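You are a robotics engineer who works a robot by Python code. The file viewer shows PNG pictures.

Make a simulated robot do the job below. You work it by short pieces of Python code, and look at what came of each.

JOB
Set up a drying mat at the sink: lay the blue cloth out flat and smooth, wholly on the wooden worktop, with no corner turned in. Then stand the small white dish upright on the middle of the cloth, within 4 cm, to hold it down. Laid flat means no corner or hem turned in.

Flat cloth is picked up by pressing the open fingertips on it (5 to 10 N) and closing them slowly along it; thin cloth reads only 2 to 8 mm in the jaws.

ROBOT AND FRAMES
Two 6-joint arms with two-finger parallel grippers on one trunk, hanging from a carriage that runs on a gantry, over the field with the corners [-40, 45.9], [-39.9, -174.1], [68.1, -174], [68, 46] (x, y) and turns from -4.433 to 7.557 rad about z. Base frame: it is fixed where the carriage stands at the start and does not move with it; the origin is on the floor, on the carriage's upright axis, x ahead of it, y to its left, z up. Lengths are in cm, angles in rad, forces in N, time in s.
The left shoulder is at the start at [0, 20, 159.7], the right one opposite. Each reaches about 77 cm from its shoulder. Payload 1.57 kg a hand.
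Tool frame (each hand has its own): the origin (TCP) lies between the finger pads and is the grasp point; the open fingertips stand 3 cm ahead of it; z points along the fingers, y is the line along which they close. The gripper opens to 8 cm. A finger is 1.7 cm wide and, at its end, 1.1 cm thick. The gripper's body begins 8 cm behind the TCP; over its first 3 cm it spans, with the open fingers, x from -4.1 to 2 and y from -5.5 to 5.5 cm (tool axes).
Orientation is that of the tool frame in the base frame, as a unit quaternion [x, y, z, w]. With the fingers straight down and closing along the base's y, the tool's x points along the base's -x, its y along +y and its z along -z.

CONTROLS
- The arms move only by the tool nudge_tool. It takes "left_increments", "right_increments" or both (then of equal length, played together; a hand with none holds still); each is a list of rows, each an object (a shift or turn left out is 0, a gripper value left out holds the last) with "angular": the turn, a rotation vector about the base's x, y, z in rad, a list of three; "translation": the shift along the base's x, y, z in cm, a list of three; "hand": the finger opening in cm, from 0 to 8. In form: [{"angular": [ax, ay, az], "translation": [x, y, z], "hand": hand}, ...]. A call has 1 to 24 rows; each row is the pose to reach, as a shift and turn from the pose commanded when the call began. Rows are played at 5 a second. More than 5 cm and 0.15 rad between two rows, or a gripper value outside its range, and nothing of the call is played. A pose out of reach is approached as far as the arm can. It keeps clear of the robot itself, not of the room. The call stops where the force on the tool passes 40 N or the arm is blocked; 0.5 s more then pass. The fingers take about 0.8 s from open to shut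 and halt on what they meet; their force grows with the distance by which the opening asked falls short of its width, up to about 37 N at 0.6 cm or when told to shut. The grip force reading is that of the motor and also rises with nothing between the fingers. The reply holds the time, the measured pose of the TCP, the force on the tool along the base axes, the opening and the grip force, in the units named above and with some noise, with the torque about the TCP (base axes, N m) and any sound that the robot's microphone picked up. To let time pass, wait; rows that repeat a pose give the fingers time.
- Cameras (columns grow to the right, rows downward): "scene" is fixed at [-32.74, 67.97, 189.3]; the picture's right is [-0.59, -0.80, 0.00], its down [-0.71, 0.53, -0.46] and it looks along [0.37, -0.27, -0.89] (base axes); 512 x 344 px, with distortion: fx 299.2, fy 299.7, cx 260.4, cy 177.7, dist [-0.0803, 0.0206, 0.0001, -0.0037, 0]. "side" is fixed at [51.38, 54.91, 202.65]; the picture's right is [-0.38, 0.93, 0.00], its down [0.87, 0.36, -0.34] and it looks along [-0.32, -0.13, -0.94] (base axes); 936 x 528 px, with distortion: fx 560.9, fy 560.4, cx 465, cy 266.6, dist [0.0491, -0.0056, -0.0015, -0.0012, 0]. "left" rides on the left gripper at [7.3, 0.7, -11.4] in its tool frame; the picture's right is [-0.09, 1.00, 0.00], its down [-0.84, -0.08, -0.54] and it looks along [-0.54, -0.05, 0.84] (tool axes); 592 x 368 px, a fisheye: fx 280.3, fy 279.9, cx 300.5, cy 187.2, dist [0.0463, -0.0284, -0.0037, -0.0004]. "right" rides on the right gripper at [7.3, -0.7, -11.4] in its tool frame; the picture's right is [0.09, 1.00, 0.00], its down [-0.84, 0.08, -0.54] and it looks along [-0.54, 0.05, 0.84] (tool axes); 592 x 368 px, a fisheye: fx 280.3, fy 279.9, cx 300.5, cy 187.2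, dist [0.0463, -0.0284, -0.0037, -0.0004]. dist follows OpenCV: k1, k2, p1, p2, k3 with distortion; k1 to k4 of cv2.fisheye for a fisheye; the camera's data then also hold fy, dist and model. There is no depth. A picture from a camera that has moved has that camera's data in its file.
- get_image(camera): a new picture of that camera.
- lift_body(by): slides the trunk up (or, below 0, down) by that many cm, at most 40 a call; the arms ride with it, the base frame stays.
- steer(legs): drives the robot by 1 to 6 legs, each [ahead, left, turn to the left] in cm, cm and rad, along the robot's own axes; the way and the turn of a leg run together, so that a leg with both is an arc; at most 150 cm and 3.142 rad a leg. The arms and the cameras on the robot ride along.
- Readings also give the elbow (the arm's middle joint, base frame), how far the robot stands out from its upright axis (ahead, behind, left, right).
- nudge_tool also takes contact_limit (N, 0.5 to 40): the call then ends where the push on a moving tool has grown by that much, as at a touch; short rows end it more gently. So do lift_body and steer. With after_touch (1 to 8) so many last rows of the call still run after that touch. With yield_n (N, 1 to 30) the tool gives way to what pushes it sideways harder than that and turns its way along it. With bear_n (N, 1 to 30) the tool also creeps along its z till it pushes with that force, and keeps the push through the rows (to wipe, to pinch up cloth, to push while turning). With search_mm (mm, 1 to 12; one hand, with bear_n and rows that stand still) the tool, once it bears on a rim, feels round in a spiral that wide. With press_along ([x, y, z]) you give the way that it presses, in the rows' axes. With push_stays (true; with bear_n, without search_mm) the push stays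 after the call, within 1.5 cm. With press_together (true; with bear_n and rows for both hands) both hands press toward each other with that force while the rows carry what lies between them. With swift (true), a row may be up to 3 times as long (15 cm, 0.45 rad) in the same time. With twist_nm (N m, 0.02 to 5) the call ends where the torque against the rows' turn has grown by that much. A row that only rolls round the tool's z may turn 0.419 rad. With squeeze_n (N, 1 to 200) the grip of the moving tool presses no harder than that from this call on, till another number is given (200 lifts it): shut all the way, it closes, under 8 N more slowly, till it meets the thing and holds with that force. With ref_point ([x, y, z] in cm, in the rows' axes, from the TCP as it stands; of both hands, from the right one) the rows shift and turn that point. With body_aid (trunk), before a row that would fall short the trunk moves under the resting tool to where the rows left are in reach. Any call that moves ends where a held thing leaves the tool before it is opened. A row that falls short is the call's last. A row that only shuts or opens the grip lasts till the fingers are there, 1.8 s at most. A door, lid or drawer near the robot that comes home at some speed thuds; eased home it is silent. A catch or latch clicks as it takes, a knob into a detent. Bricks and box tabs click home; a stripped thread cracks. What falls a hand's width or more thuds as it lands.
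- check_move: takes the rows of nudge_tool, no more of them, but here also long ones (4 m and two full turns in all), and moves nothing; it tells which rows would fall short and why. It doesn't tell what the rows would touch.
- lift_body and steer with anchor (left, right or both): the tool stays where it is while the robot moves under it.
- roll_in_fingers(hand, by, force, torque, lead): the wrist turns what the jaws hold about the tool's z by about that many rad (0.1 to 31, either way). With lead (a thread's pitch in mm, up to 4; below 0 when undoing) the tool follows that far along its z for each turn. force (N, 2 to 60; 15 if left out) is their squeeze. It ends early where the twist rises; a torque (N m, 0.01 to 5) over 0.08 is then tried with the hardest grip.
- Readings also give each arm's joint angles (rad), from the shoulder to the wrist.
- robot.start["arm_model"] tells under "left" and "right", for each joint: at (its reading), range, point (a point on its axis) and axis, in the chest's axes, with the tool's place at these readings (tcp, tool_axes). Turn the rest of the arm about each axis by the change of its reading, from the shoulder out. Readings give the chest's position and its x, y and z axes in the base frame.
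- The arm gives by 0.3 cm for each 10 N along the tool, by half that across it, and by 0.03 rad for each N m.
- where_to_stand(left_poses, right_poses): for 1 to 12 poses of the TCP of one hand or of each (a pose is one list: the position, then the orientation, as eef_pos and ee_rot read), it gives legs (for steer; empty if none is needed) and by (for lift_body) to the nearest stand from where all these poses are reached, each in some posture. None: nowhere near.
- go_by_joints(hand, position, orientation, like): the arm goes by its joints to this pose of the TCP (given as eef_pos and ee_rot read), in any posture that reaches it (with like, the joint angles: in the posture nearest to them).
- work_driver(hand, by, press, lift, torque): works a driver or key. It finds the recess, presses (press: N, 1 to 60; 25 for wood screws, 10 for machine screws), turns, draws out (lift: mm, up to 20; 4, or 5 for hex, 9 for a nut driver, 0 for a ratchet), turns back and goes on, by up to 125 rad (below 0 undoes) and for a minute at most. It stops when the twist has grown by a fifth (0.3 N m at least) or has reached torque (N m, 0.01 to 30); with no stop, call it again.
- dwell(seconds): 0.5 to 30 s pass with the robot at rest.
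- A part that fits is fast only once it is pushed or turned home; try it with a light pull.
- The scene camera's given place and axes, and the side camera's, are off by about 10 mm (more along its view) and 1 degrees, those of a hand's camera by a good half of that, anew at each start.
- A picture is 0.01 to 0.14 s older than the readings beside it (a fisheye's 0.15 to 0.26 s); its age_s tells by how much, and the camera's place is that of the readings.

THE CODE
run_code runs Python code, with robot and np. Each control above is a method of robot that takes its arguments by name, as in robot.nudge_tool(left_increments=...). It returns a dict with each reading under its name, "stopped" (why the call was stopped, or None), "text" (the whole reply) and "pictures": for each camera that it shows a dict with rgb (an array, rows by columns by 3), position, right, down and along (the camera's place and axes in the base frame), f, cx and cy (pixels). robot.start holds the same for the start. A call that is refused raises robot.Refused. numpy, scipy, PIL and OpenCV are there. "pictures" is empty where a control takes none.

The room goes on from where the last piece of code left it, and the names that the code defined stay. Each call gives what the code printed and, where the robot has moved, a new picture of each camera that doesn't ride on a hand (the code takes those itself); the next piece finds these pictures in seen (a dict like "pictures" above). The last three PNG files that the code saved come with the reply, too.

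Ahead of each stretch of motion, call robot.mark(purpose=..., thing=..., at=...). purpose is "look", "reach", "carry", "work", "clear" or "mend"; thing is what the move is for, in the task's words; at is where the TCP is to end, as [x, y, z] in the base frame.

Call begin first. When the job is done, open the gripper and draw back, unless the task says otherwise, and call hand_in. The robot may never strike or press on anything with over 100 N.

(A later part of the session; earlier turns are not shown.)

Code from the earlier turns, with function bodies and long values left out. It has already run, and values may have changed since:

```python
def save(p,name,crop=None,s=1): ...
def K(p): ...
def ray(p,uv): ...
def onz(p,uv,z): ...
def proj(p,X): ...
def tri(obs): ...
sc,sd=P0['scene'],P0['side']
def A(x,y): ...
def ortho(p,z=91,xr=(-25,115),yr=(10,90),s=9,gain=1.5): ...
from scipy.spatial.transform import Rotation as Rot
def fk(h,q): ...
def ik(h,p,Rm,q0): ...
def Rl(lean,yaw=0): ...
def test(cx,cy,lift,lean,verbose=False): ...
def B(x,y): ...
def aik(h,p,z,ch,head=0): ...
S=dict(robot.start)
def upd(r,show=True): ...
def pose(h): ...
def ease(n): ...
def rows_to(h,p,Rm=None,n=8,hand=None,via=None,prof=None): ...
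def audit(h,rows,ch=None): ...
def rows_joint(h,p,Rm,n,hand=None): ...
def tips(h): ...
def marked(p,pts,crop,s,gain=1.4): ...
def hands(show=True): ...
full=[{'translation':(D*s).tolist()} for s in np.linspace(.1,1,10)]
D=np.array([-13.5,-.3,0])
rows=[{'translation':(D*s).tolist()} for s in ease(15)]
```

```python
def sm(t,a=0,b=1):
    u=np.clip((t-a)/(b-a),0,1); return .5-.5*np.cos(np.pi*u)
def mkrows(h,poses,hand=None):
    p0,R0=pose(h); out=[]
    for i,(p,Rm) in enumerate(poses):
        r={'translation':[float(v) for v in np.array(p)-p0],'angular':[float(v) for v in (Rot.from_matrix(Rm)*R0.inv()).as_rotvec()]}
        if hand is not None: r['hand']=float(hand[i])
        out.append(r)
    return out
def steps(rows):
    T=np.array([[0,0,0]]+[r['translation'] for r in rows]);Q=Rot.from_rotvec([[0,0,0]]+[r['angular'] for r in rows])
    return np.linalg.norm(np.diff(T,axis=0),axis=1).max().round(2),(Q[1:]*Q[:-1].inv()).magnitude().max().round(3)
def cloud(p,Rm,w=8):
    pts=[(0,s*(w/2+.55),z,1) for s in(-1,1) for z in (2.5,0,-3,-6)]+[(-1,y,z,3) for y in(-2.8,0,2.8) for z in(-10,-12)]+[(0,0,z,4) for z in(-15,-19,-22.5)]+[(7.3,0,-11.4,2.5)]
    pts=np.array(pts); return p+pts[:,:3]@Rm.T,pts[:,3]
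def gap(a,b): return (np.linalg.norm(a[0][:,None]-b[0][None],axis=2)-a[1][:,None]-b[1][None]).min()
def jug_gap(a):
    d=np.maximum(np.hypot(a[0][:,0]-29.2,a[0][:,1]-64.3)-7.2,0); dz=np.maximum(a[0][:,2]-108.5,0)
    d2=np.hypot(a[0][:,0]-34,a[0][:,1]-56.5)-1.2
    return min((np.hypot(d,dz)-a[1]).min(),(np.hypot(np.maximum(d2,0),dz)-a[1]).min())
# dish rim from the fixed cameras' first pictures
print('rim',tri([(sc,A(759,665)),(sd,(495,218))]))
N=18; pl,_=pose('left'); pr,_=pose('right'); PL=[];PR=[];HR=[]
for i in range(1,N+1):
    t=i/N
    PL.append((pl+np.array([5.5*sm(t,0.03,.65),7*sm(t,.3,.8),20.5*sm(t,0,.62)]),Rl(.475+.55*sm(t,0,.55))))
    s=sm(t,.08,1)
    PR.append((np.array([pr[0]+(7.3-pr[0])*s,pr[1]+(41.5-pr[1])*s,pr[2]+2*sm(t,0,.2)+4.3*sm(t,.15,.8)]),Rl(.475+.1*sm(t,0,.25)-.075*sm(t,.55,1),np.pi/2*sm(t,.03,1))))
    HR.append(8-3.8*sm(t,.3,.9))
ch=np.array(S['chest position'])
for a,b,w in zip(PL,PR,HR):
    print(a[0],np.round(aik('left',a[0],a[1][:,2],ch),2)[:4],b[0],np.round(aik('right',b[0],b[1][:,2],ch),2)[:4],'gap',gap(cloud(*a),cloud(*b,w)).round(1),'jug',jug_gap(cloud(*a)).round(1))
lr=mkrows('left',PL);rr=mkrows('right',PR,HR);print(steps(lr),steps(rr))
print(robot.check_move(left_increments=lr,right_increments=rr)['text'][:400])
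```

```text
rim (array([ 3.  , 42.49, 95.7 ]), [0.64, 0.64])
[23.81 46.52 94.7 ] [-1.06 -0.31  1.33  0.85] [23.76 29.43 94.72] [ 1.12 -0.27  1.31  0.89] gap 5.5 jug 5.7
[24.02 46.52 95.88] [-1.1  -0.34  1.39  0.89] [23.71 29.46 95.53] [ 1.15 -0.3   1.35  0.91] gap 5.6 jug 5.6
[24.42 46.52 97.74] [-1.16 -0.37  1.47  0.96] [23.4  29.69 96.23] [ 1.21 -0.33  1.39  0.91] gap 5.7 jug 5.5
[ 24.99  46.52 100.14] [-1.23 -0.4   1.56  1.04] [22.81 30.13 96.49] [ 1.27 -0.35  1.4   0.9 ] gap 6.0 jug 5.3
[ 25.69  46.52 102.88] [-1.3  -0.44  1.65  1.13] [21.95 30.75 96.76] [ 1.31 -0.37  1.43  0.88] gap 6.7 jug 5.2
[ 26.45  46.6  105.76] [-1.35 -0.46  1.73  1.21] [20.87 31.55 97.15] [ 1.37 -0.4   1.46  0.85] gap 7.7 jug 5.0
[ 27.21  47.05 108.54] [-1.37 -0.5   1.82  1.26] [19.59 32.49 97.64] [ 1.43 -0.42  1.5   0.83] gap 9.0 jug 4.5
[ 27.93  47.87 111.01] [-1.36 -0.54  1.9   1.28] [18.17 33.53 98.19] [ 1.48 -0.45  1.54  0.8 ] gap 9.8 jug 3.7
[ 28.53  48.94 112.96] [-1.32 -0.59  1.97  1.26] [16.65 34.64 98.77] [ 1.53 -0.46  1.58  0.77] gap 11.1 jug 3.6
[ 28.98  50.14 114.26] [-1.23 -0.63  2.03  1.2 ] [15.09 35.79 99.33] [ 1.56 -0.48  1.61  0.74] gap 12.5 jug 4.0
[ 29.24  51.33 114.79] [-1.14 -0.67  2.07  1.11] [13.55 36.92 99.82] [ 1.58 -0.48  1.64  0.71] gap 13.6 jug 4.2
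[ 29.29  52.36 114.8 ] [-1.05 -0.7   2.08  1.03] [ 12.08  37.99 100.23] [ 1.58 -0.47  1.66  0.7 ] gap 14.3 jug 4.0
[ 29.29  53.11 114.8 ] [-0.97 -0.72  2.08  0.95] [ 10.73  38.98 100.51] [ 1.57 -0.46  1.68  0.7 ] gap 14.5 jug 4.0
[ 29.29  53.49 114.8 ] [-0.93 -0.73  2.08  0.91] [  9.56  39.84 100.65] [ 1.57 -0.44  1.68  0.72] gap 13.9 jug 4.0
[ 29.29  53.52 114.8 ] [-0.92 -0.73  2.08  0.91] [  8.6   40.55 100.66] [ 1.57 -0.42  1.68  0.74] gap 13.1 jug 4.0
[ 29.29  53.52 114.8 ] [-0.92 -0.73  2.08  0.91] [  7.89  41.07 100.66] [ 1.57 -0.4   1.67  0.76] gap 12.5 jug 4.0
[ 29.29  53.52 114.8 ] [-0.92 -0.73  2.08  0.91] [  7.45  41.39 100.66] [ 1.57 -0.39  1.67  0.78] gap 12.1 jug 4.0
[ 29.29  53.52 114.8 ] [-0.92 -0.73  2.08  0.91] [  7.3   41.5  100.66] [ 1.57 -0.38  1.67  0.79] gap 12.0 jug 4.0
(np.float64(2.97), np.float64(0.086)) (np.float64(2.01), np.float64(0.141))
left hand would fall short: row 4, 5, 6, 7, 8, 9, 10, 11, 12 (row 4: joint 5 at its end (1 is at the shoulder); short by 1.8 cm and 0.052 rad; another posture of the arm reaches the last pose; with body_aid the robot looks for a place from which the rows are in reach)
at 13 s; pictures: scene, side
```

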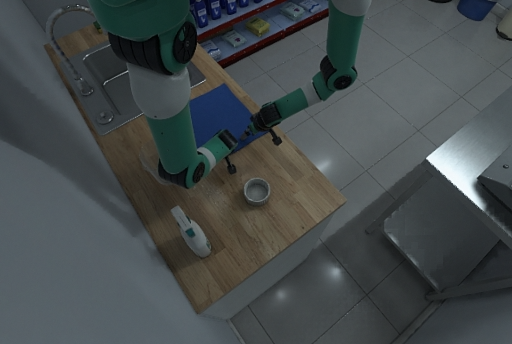

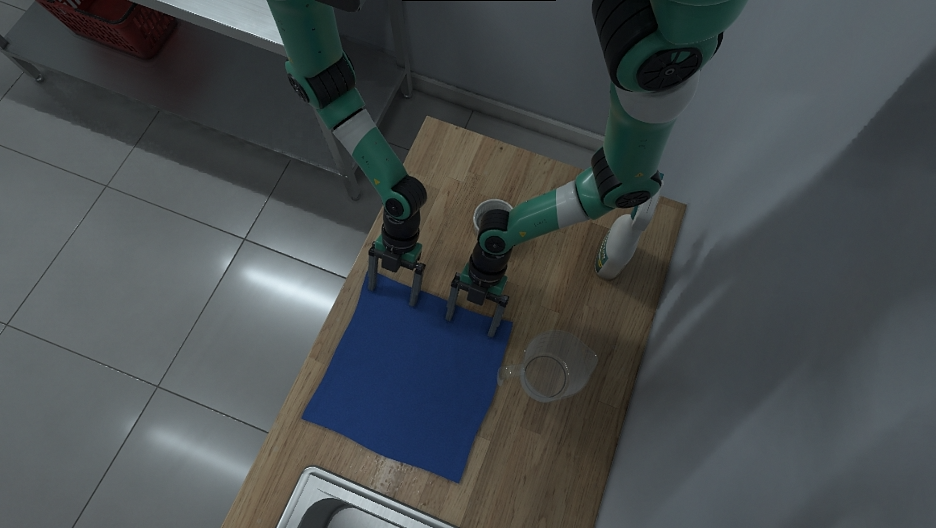

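```python
PL=[]
for i in range(1,N+1):
    t=i/N
    PL.append((pl+np.array([17*sm(t,0.03,.66),6.5*sm(t,.3,.8),1.2*sm(t,0,.15)+19.8*sm(t,0.03,.72)]),Rl(.475+.6*sm(t,0,.62))))
for a,b,w in zip(PL,PR,HR):
    s=aik('left',a[0],a[1][:,2],ch); el=ch+np.array([0,19.96,0])+30.5*np.array([np.sin(s[1]+.11)*np.cos(s[0]),np.sin(s[1]+.11)*np.sin(s[0]),-np.cos(s[1]+.11)])
    print(a[0],np.round(s,2)[:4],'elbow',el,'gap',gap(cloud(*a),cloud(*b,w)).round(1),'jug',jug_gap(cloud(*a)).round(1))
lr=mkrows('left',PL);print(steps(lr),steps(rr))
print(robot.check_move(left_increments=lr,right_increments=rr)['text'][:400])
print('spray top',tri([(sc,A(500,765)),(sd,B(1075,300))]))
```

```text
[23.86 46.52 94.73] [-1.05 -0.31  1.33  0.85] elbow [  4.29  62.46 129.69] gap 5.5 jug 5.7
[24.48 46.52 95.98] [-1.06 -0.33  1.39  0.88] elbow [  4.01  63.01 129.82] gap 5.6 jug 5.5
[25.69 46.52 97.36] [-1.05 -0.34  1.44  0.9 ] elbow [  3.74  63.31 129.92] gap 5.8 jug 5.2
[27.4  46.52 99.06] [-1.02 -0.35  1.49  0.9 ] elbow [  3.42  63.44 129.98] gap 6.5 jug 5.0
[ 29.49  46.52 101.16] [-0.97 -0.36  1.54  0.89] elbow [  3.03  63.42 130.03] gap 7.6 jug 3.9
[ 31.8   46.59 103.53] [-0.91 -0.36  1.59  0.86] elbow [  2.61  63.21 130.05] gap 8.8 jug 3.2
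[ 34.14  47.01 106.03] [-0.83 -0.37  1.65  0.82] elbow [  2.03  62.89 130.09] gap 10.1 jug 2.7
[ 36.33  47.77 108.48] [-0.73 -0.37  1.7   0.75] elbow [  1.39  62.42 130.12] gap 12.3 jug 2.4
[ 38.23  48.77 110.74] [-0.62 -0.38  1.76  0.68] elbow [  0.76  61.84 130.15] gap 14.9 jug 3.5
[ 39.66  49.88 112.65] [-0.52 -0.38  1.81  0.61] elbow [  0.22  61.21 130.19] gap 17.2 jug 5.1
[ 40.54  50.99 114.11] [-0.43 -0.39  1.87  0.58] elbow [ -0.26  60.64 130.23] gap 18.5 jug 5.3
[ 40.79  51.94 115.01] [-0.36 -0.4   1.91  0.56] elbow [ -0.77  60.24 130.32] gap 19.0 jug 5.1
[ 40.79  52.64 115.3 ] [-0.32 -0.41  1.93  0.54] elbow [ -1.16  59.96 130.41] gap 19.0 jug 4.9
[ 40.79  52.99 115.3 ] [-0.3  -0.41  1.93  0.53] elbow [ -1.31  59.79 130.44] gap 18.7 jug 4.7
[ 40.79  53.02 115.3 ] [-0.29 -0.41  1.93  0.53] elbow [ -1.33  59.78 130.44] gap 18.1 jug 4.7
[ 40.79  53.02 115.3 ] [-0.29 -0.41  1.93  0.53] elbow [ -1.33  59.78 130.44] gap 17.7 jug 4.7
[ 40.79  53.02 115.3 ] [-0.29 -0.41  1.93  0.53] elbow [ -1.33  59.78 130.44] gap 17.4 jug 4.7
[ 40.79  53.02 115.3 ] [-0.29 -0.41  1.93  0.53] elbow [ -1.33  59.78 130.44] gap 17.4 jug 4.7
(np.float64(3.44), np.float64(0.084)) (np.float64(2.01), np.float64(0.141))
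every row is in reach
spray top (array([ -0.45,  68.08, 116.99]), [0.64, 0.64])
at 13 s; pictures: scene, side
```

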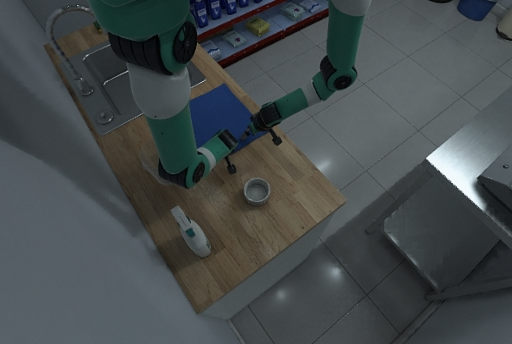

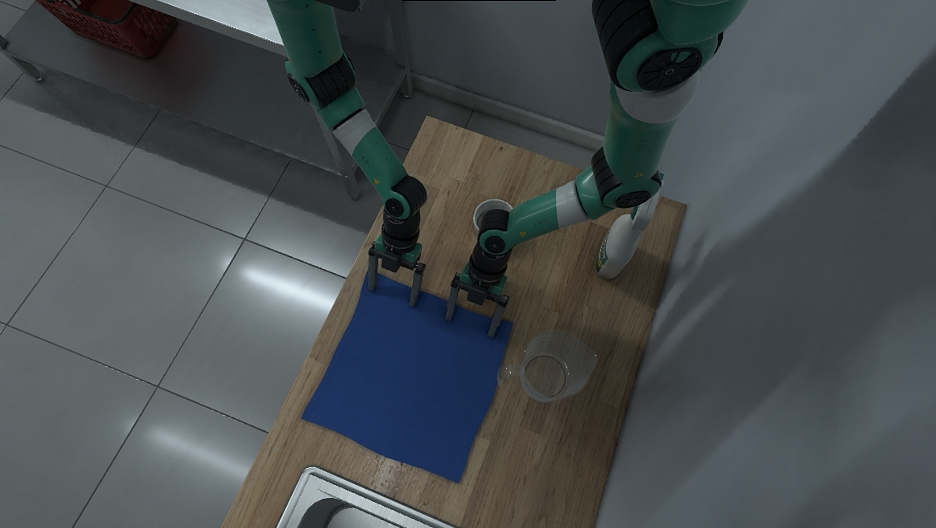

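```python
PL=[]
for i in range(1,N+1):
    t=i/N
    PL.append((pl+np.array([17*sm(t,0.03,.66),6*sm(t,.42,.9),1.2*sm(t,0,.15)+19.8*sm(t,0.03,.72)]),Rl(.475+.6*sm(t,0,.62))))
print(min(jug_gap(cloud(*a)) for a in PL),min(gap(cloud(*a),cloud(*b,w)) for a,b,w in zip(PL,PR,HR)))
lr=mkrows('left',PL)
c=robot.check_move(left_increments=lr,right_increments=rr)['text']; print(c[:300])
assert c.startswith('every row')
robot.mark(purpose='reach',thing='small white dish',at=[7.3,41.5,100.7])
r=upd(robot.nudge_tool(left_increments=lr,right_increments=rr))
l6,r6=hands()
```

```text
3.2316899623984767 5.500697849937872
every row is in reach
t: 17.5
left_eef_pos: [40.73, 52.63, 115.33]
left_ee_rot: [0.002, 0.861, -0.001, 0.509]
left_force: [-0.9, 0.2, -0.5]
left_torque: [0.01, 0.01, 0.0]
left_width: 8.0
left_finger_force: 0.2
left_joint angles: [-0.309, -0.41, 0.0, 1.929, -0.545, -0.539, 0.63]
left_elbow: [-1.07, 59.75, 130.55]
right_eef_pos: [7.16, 41.35, 100.48]
right_ee_rot: [0.685, -0.685, -0.172, -0.175]
right_force: [0.4, -0.6, 0.4]
right_torque: [0.0, 0.03, -0.04]
right_width: 4.18
right_finger_force: 0.0
right_joint angles: [-1.585, -0.377, 0.0, 1.651, -0.016, -0.778, 0.023]
right_elbow: [7.54, 8.99, 130.21]
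left joints allow a turn about the tool's z of: [3.665, -2.269]
right joints allow a turn about the tool's z of: [2.967, -2.967]
trunk travel left (down, up): [-59.6, 4.0]
robot x, y, heading: [7.27, 37.28, -0.005]
stands out: [36.4, 14.7, 28.2, 33.6]
chest position: [7.25, 37.21, 159.58]
chest axes: [[1.0, -0.0015, 0.0], [0.0015, 1.0, 0.0], [0.0, 0.0, 1.0]]
at 18 s; pictures: scene, side, l.png, r.png
```

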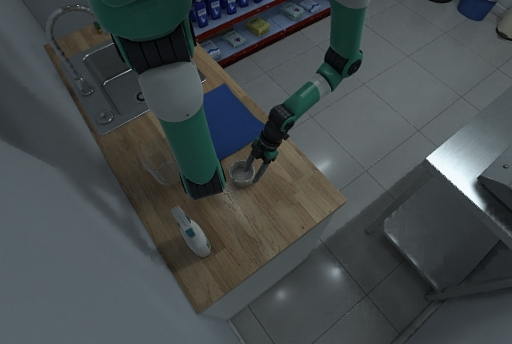

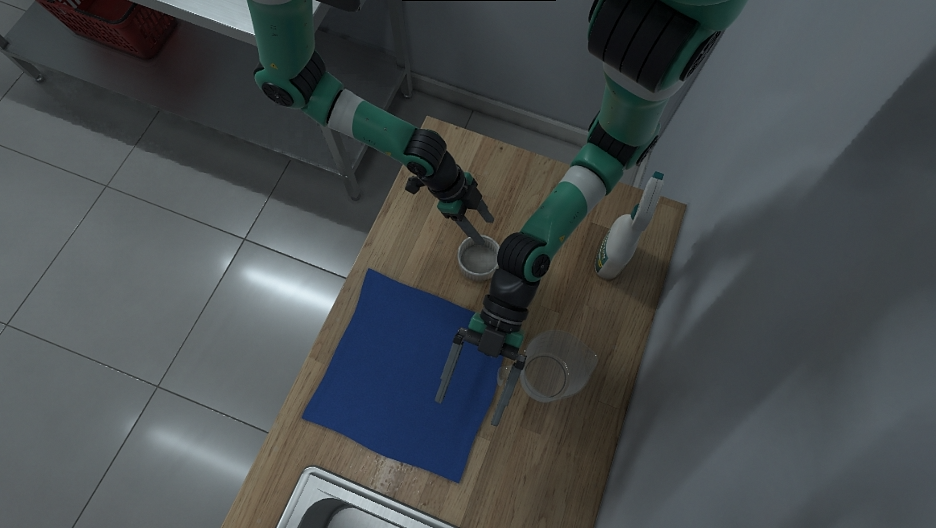

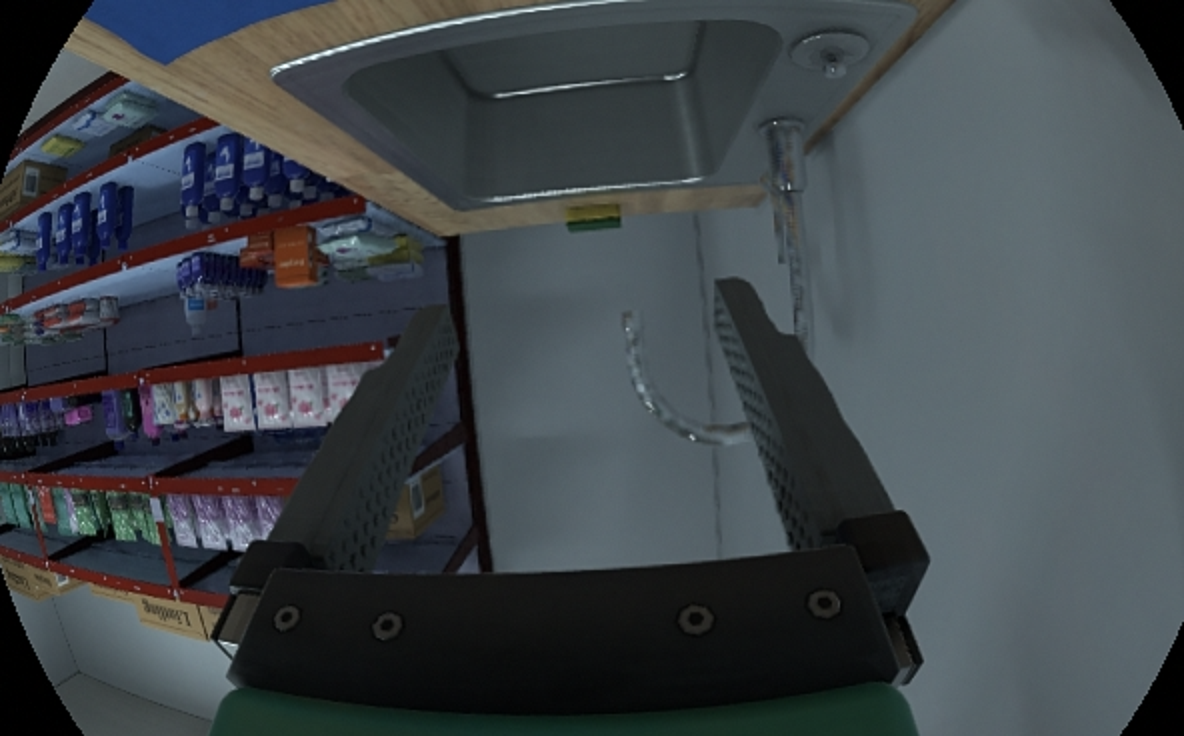

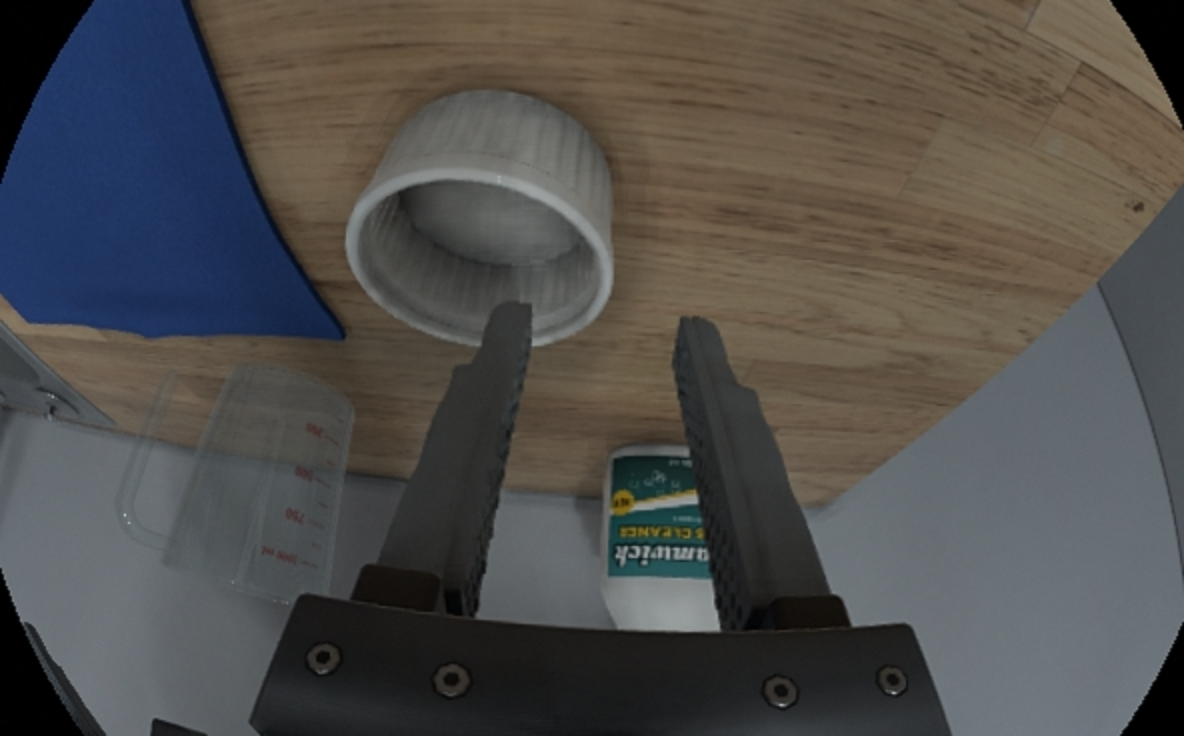

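```python
sd6=robot.get_image(camera='side')['pictures']['side']; sc6=robot.get_image(camera='scene')['pictures']['scene']
l6,r6=hands(False)
save(ortho(sd6,91.1,(-10,75),(10,75),13),'a.png')
save(np.hstack([ortho(r6,95.7,(0,22),(32,54),26),ortho(sd6,95.7,(0,22),(32,54),26)]),'b.png')
save(marked(sc6,[],(200,130,300,220),9),'c.png')
```

```text
at 18 s; pictures: a.png, b.png, c.png
```

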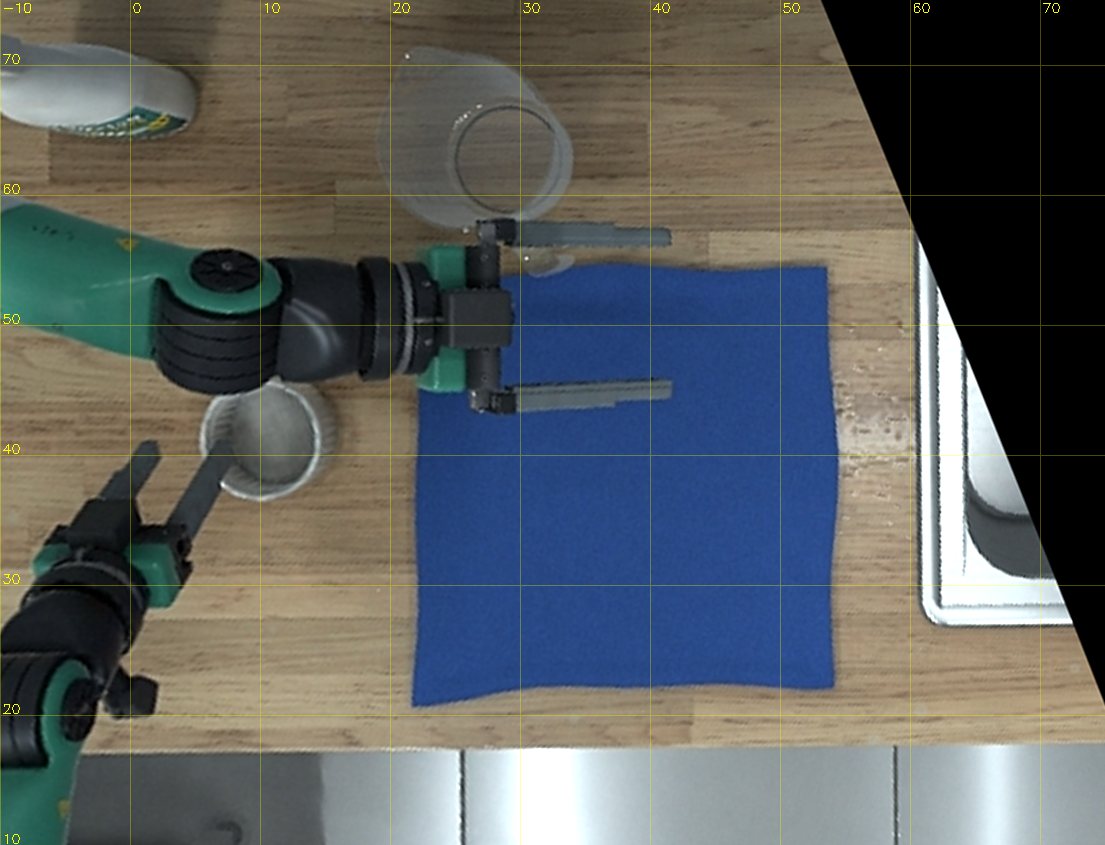

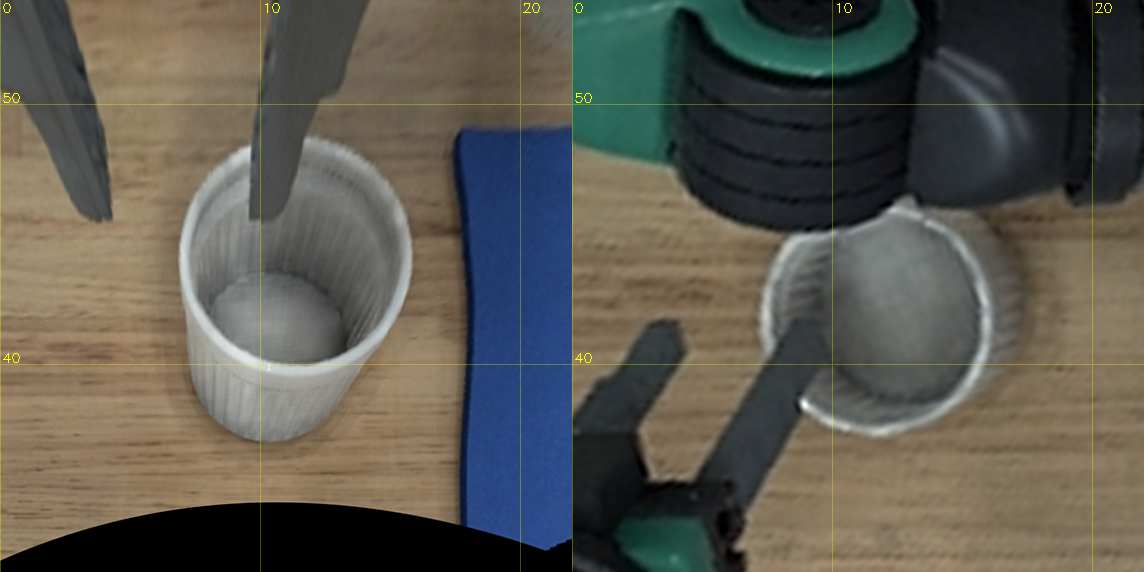

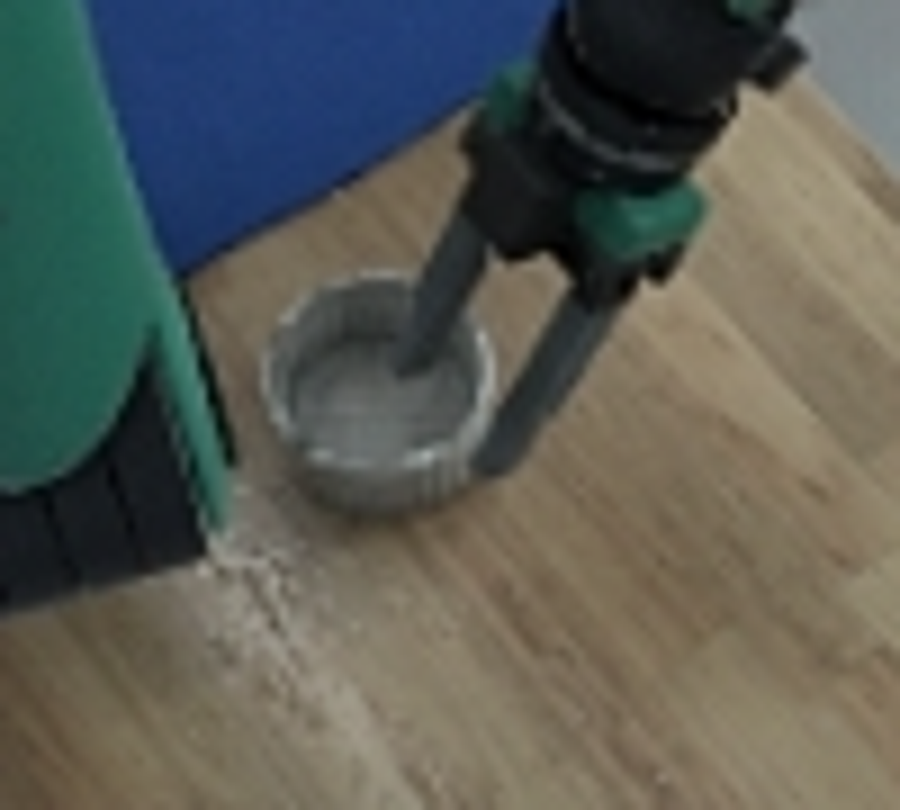

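```python
GL=.45
rr=rows_to('right',[7.4,42.8,95.9],Rl(GL,np.pi/2),7,hand=3.0)
c=robot.check_move(right_increments=rr)['text']; print(c[:300]); assert c.startswith('every row')
robot.mark(purpose='reach',thing='small white dish',at=[7.4,42.8,95.9])
r=upd(robot.nudge_tool(right_increments=rr,contact_limit=5))
r7=robot.get_image(camera='right')['pictures']['right']; save(r7,'r.png',None,2)
# close only if the dish is still where it was measured
def rim_ok(p):
    o=ortho(p,95.8,(0,22),(32,54),26); return o
save(rim_ok(r7),'b.png')
```

```text
every row is in reach
t: 20.5
left_eef_pos: [40.74, 52.63, 115.34]
left_ee_rot: [0.002, 0.861, -0.001, 0.509]
left_force: [0.5, -0.3, 0.2]
left_torque: [-0.03, 0.02, -0.01]
left_width: 8.0
left_finger_force: 0.0
left_joint angles: [-0.309, -0.41, 0.0, 1.929, -0.545, -0.539, 0.63]
left_elbow: [-1.07, 59.75, 130.55]
right_eef_pos: [7.42, 42.95, 95.96]
right_ee_rot: [-0.688, 0.691, 0.157, 0.158]
right_force: [-0.1, 1.2, 0.3]
right_torque: [0.02, -0.01, 0.02]
right_width: 2.98
right_finger_force: 0.0
right_joint angles: [-1.56, -0.236, 0.0, 1.356, 0.009, -0.674, -0.014]
right_elbow: [7.41, 13.29, 129.54]
right joints allow a turn about the tool's z of: [2.967, -2.967]
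trunk travel left (down, up): [-59.6, 4.0]
robot x, y, heading: [7.27, 37.28, -0.005]
stands out: [36.4, 14.7, 28.2, 29.8]
chest position: [7.25, 37.21, 159.58]
chest axes: [[1.0, -0.0015, 0.0], [0.0015, 1.0, 0.0], [0.0, 0.0, 1.0]]
at 20 s; pictures: scene, side, r.png, b.png
```

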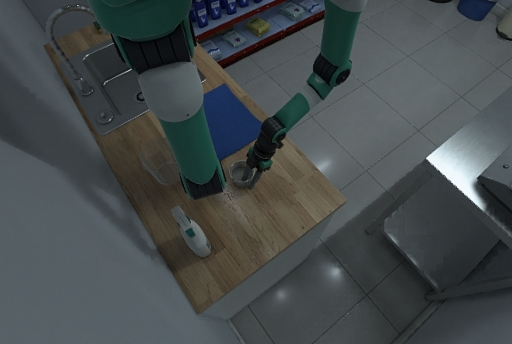

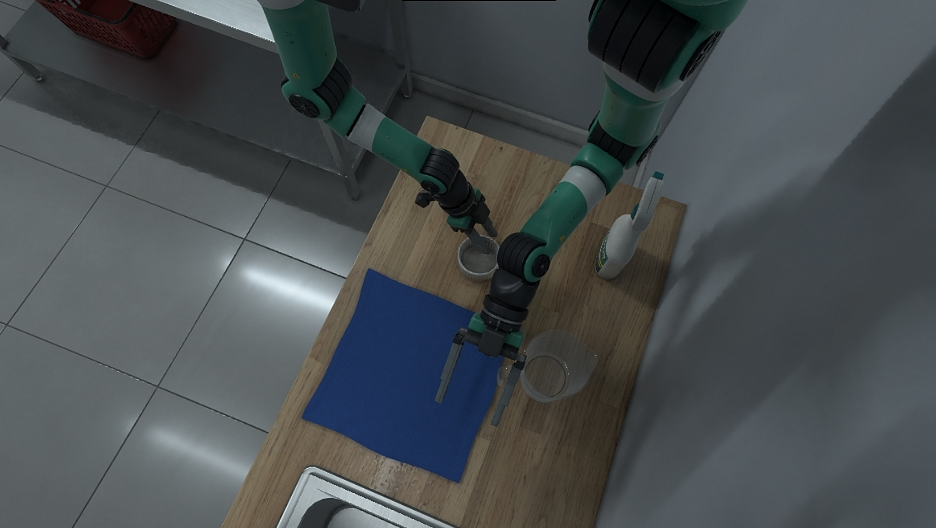

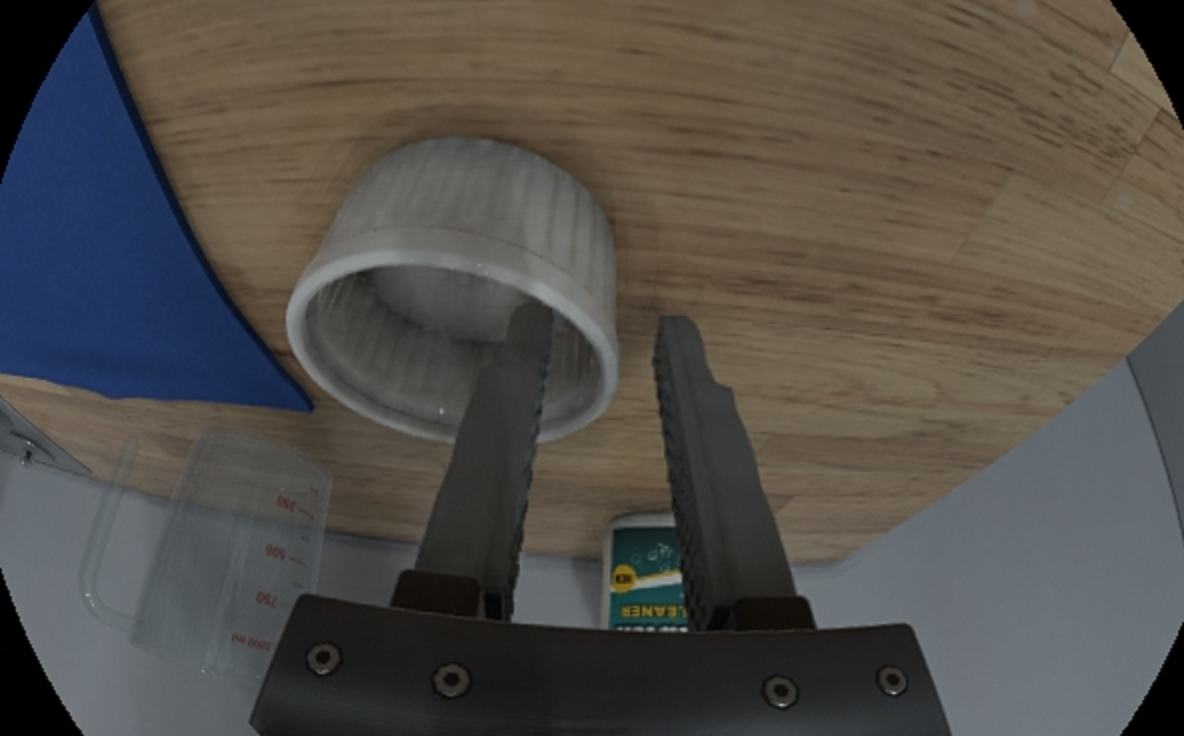

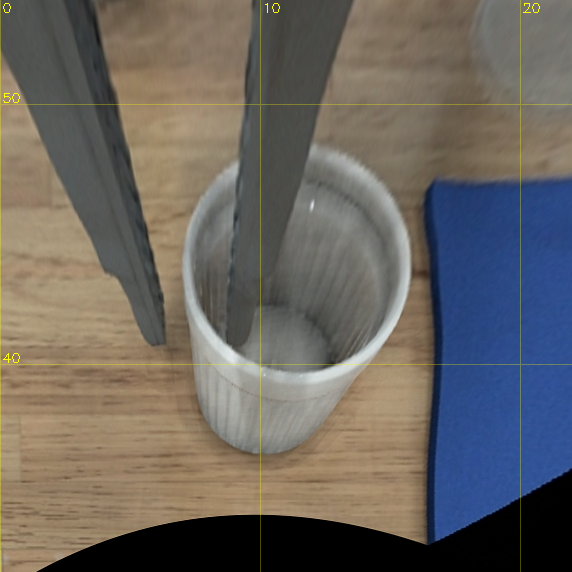

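```python
robot.mark(purpose='reach',thing='small white dish',at=[7.4,42.9,95.9])
r=upd(robot.nudge_tool(right_increments=[{'hand':0}],squeeze_n=25))
r8=robot.get_image(camera='right')['pictures']['right']; save(r8,'r.png',None,2)
save(ortho(r8,95.8,(0,22),(32,54),26),'b.png')
```

```text
t: 21.8
left_eef_pos: [40.74, 52.63, 115.34]
left_ee_rot: [0.002, 0.861, -0.001, 0.509]
left_force: [0.0, -0.4, -0.7]
left_mean force: [-0.02, -0.09, 0.02]
left_torque: [-0.02, 0.0, -0.02]
left_width: 8.0
left_finger_force: 0.1
left_joint angles: [-0.309, -0.41, 0.0, 1.929, -0.545, -0.539, 0.63]
left_elbow: [-1.07, 59.75, 130.55]
right_eef_pos: [7.51, 42.83, 95.97]
right_ee_rot: [-0.689, 0.69, 0.156, 0.159]
right_force: [-0.1, -0.1, 1.5]
right_mean force: [0.21, 0.09, 0.18]
right_torque: [0.01, -0.18, 0.06]
right_width: 0.75
right_finger_force: 24.0
right_joint angles: [-1.564, -0.236, 0.0, 1.36, -0.002, -0.675, -0.005]
right_elbow: [7.06, 13.42, 129.82]
right joints allow a turn about the tool's z of: [2.967, -2.967]
trunk travel left (down, up): [-59.6, 4.0]
robot x, y, heading: [7.27, 37.28, -0.005]
stands out: [36.4, 14.7, 28.2, 29.7]
chest position: [7.25, 37.21, 159.59]
chest axes: [[1.0, -0.0015, 0.0], [0.0015, 1.0, 0.0001], [0.0, -0.0001, 1.0]]
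at 22 s; pictures: scene, side, r.png, b.png
```

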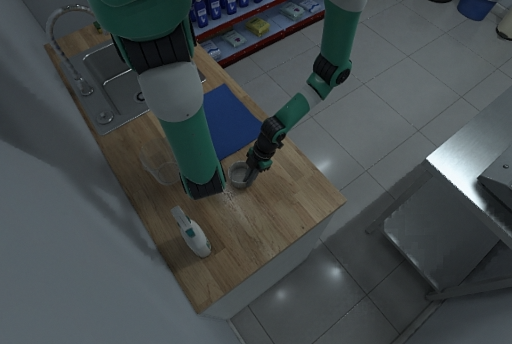

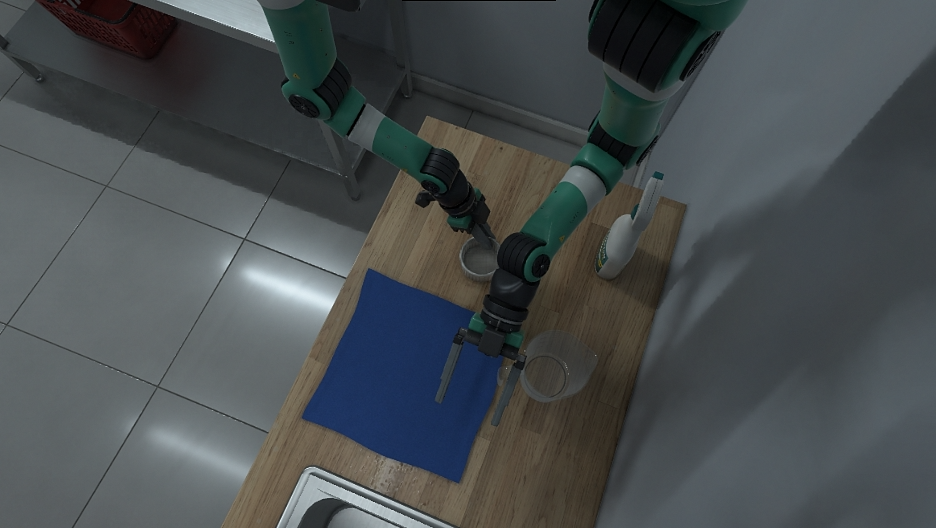

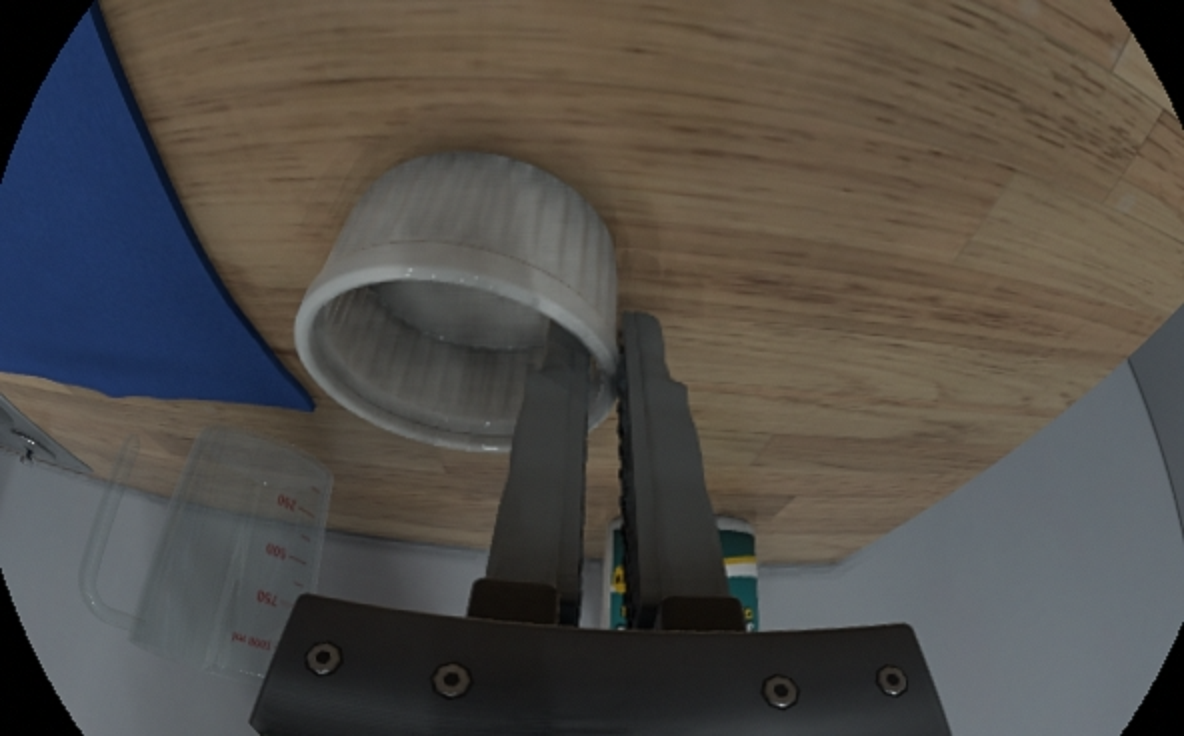

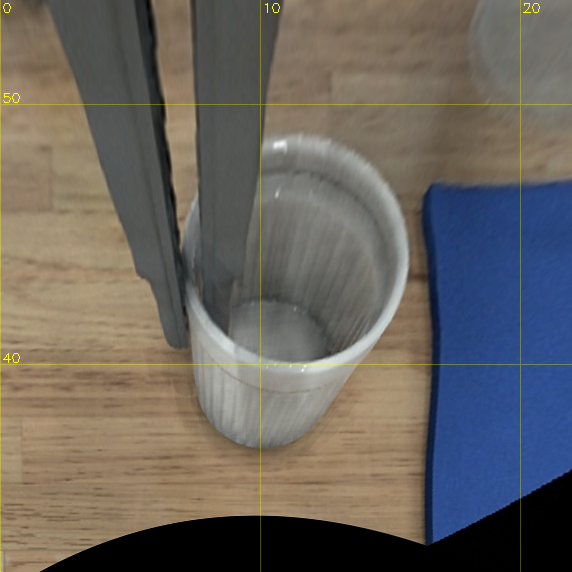

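```python
pr,Rr=pose('right'); M0=Rr.as_matrix(); N=17; PR=[]
AL=np.radians(42); tgt=np.array([34.55,41.95])
for i in range(1,N+1):
    t=i/N; s=sm(t,.1,.97)
    xy=pr[:2]+(tgt-pr[:2])*s
    z=pr[2]+3.2*sm(t,0,.3)-1.4*sm(t,.72,1)
    PR.append((np.r_[xy,z],Rot.from_rotvec([0,0,(AL-np.pi/2)*s]).as_matrix()@M0))
pl,Rlft=pose('left'); cl=cloud(pl,Rlft.as_matrix())
for b in PR: print(b[0],np.round(aik('right',b[0],b[1][:,2],ch),2)[:4],'gap',gap(cl,cloud(*b,1)).round(1))
rr=mkrows('right',PR); print(steps(rr))
c=robot.check_move(right_increments=rr)['text']; print(c[:300]); assert c.startswith('every row')
robot.mark(purpose='carry',thing='small white dish',at=[34.55,41.95,96.3])
r=upd(robot.nudge_tool(right_increments=rr))
r9=robot.get_image(camera='right')['pictures']['right']; save(r9,'r.png',None,2)
save(ortho(robot.get_image(camera='side')['pictures']['side'],91.1,(-10,75),(10,75),13),'a.png')
```

```text
[ 7.51 42.83 96.26] [ 1.56 -0.25  1.39  0.69] gap 17.7
[ 7.54 42.83 97.04] [ 1.56 -0.26  1.44  0.73] gap 17.4
[ 8.02 42.81 98.01] [ 1.54 -0.28  1.5   0.77] gap 16.9
[ 9.09 42.78 98.82] [ 1.49 -0.29  1.54  0.8 ] gap 16.0
[10.7  42.73 99.17] [ 1.42 -0.29  1.56  0.82] gap 15.0
[12.77 42.66 99.17] [ 1.33 -0.28  1.55  0.82] gap 13.9
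[15.21 42.58 99.17] [ 1.24 -0.27  1.54  0.83] gap 12.8
[17.91 42.49 99.17] [ 1.14 -0.24  1.52  0.83] gap 11.8
[20.76 42.4  99.17] [ 1.04 -0.2   1.49  0.84] gap 11.1
[23.61 42.31 99.17] [ 0.96 -0.16  1.45  0.84] gap 10.0
[26.35 42.22 99.17] [ 0.89 -0.11  1.4   0.85] gap 8.6
[28.85 42.14 99.17] [ 0.84 -0.06  1.35  0.84] gap 7.7
[31.   42.07 99.08] [ 0.8  -0.01  1.29  0.83] gap 7.2
[32.7  42.01 98.75] [0.77 0.03 1.22 0.81] gap 7.1
[33.88 41.97 98.3 ] [0.75 0.07 1.16 0.78] gap 7.2
[34.48 41.95 97.92] [0.74 0.1  1.11 0.75] gap 7.3
[34.55 41.95 97.77] [0.74 0.1  1.09 0.75] gap 7.4
(np.float64(2.86), np.float64(0.088))
every row is in reach
t: 25.7
left_eef_pos: [40.73, 52.62, 115.34]
left_ee_rot: [0.002, 0.861, -0.001, 0.509]
left_force: [-0.7, 0.0, -0.7]
left_torque: [-0.03, -0.01, 0.02]
left_width: 8.0
left_finger_force: 0.1
left_joint angles: [-0.309, -0.41, 0.0, 1.929, -0.545, -0.539, 0.632]
left_elbow: [-1.07, 59.75, 130.55]
right_eef_pos: [34.59, 41.82, 97.76]
right_ee_rot: [-0.35, 0.91, 0.081, 0.206]
right_force: [0.6, 0.9, -1.3]
right_torque: [0.1, 0.04, 0.02]
right_width: 0.68
right_finger_force: 32.7
right_joint angles: [-0.738, 0.105, 0.0, 1.08, 0.0, -0.74, 0.003]
right_elbow: [12.11, 21.44, 130.04]
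right joints allow a turn about the tool's z of: [2.967, -2.967]
trunk travel left (down, up): [-59.6, 4.0]
robot x, y, heading: [7.27, 37.28, -0.005]
stands out: [36.4, 14.7, 28.2, 28.9]
chest position: [7.25, 37.21, 159.58]
chest axes: [[1.0, -0.0015, 0.0], [0.0015, 1.0, 0.0], [0.0, 0.0, 1.0]]
at 26 s; pictures: scene, side, r.png, a.png
```

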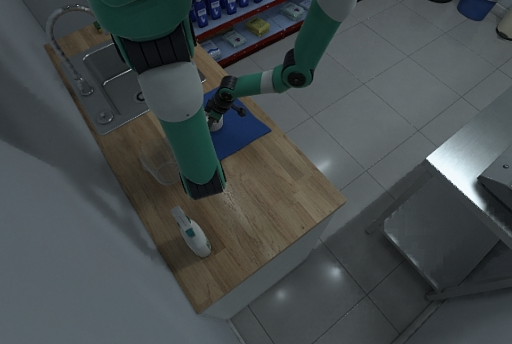

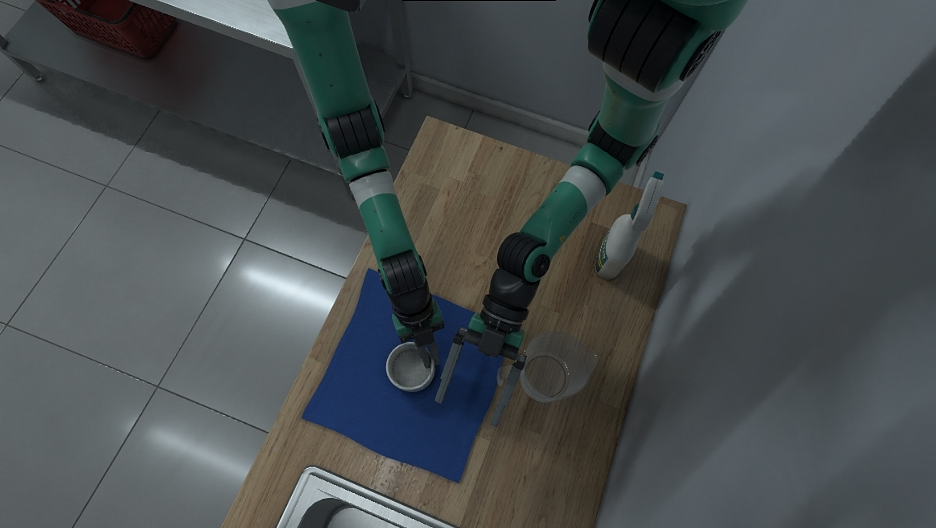

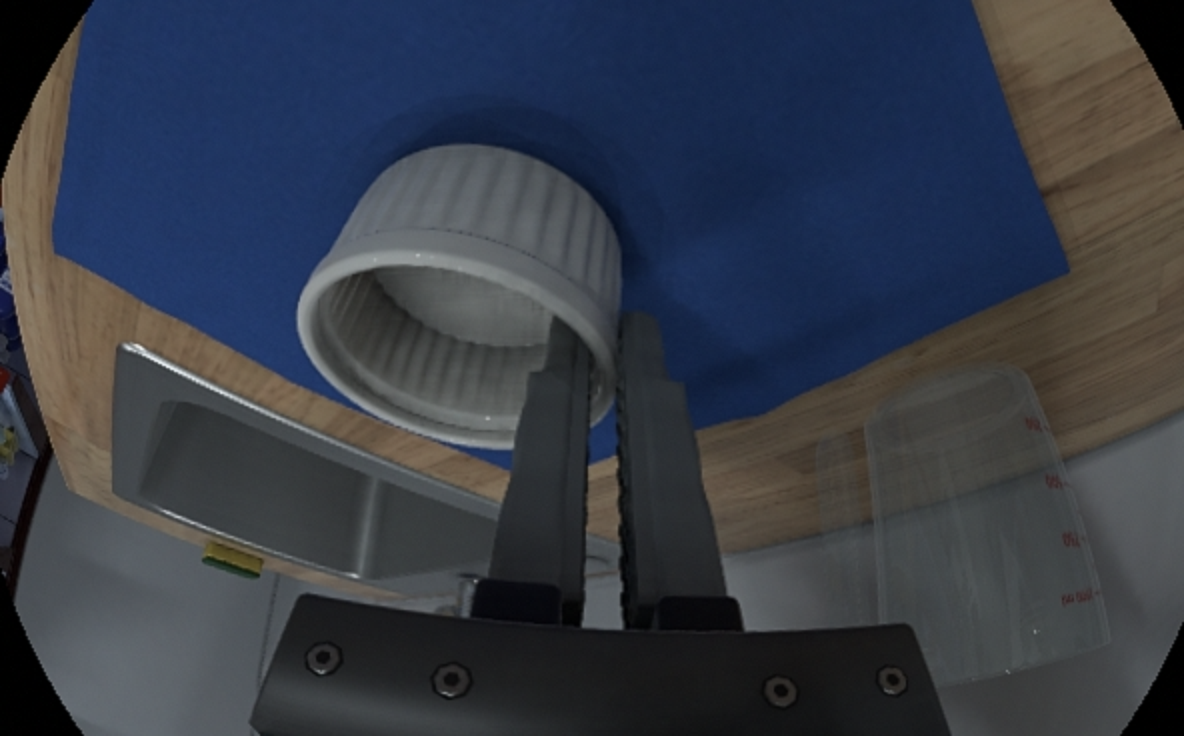

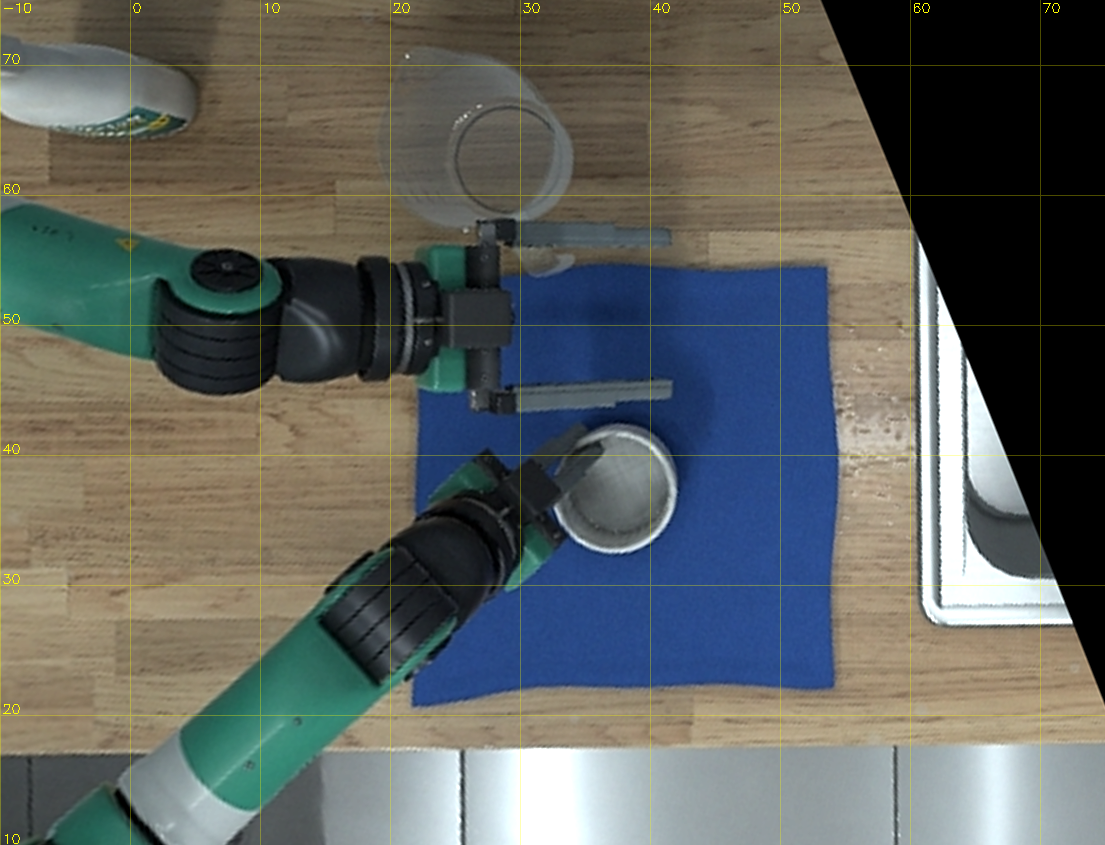

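```python
robot.mark(purpose='carry',thing='small white dish',at=[34.6,41.8,96.2])
rr=[{'translation':[0,0,-z]} for z in (.3,.65,.95,1.2,1.4,1.6,1.8,2.0)]
r=upd(robot.nudge_tool(right_increments=rr,contact_limit=3))
r10=robot.get_image(camera='right')['pictures']['right']; save(r10,'r.png',None,2)
```

```text
t: 27.4
left_eef_pos: [40.73, 52.62, 115.33]
left_ee_rot: [0.002, 0.861, -0.001, 0.509]
left_force: [0.8, 0.7, -1.5]
left_torque: [0.01, 0.02, 0.01]
left_width: 8.0
left_finger_force: 0.0
left_joint angles: [-0.309, -0.41, 0.0, 1.929, -0.545, -0.539, 0.63]
left_elbow: [-1.07, 59.75, 130.55]
right_eef_pos: [34.52, 42.03, 96.72]
right_ee_rot: [-0.351, 0.91, 0.08, 0.207]
right_force: [-0.9, -0.3, -1.2]
right_torque: [0.03, 0.03, -0.02]
right_width: 0.68
right_finger_force: 32.4
right_joint angles: [-0.745, 0.133, 0.0, 0.997, -0.009, -0.682, 0.014]
right_elbow: [12.53, 22.21, 130.08]
right joints allow a turn about the tool's z of: [2.967, -2.967]
trunk travel left (down, up): [-59.6, 4.0]
robot x, y, heading: [7.27, 37.28, -0.005]
stands out: [36.4, 14.7, 28.2, 28.9]
chest position: [7.25, 37.21, 159.58]
chest axes: [[1.0, -0.0016, -0.0001], [0.0016, 1.0, 0.0], [0.0001, 0.0, 1.0]]
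stopped in row 6 (right hand): the force on the tool changed by as much as was asked; the commanded pose now lies on the row's line, as far along as the tool got
at 27 s; pictures: scene, side, r.png
```

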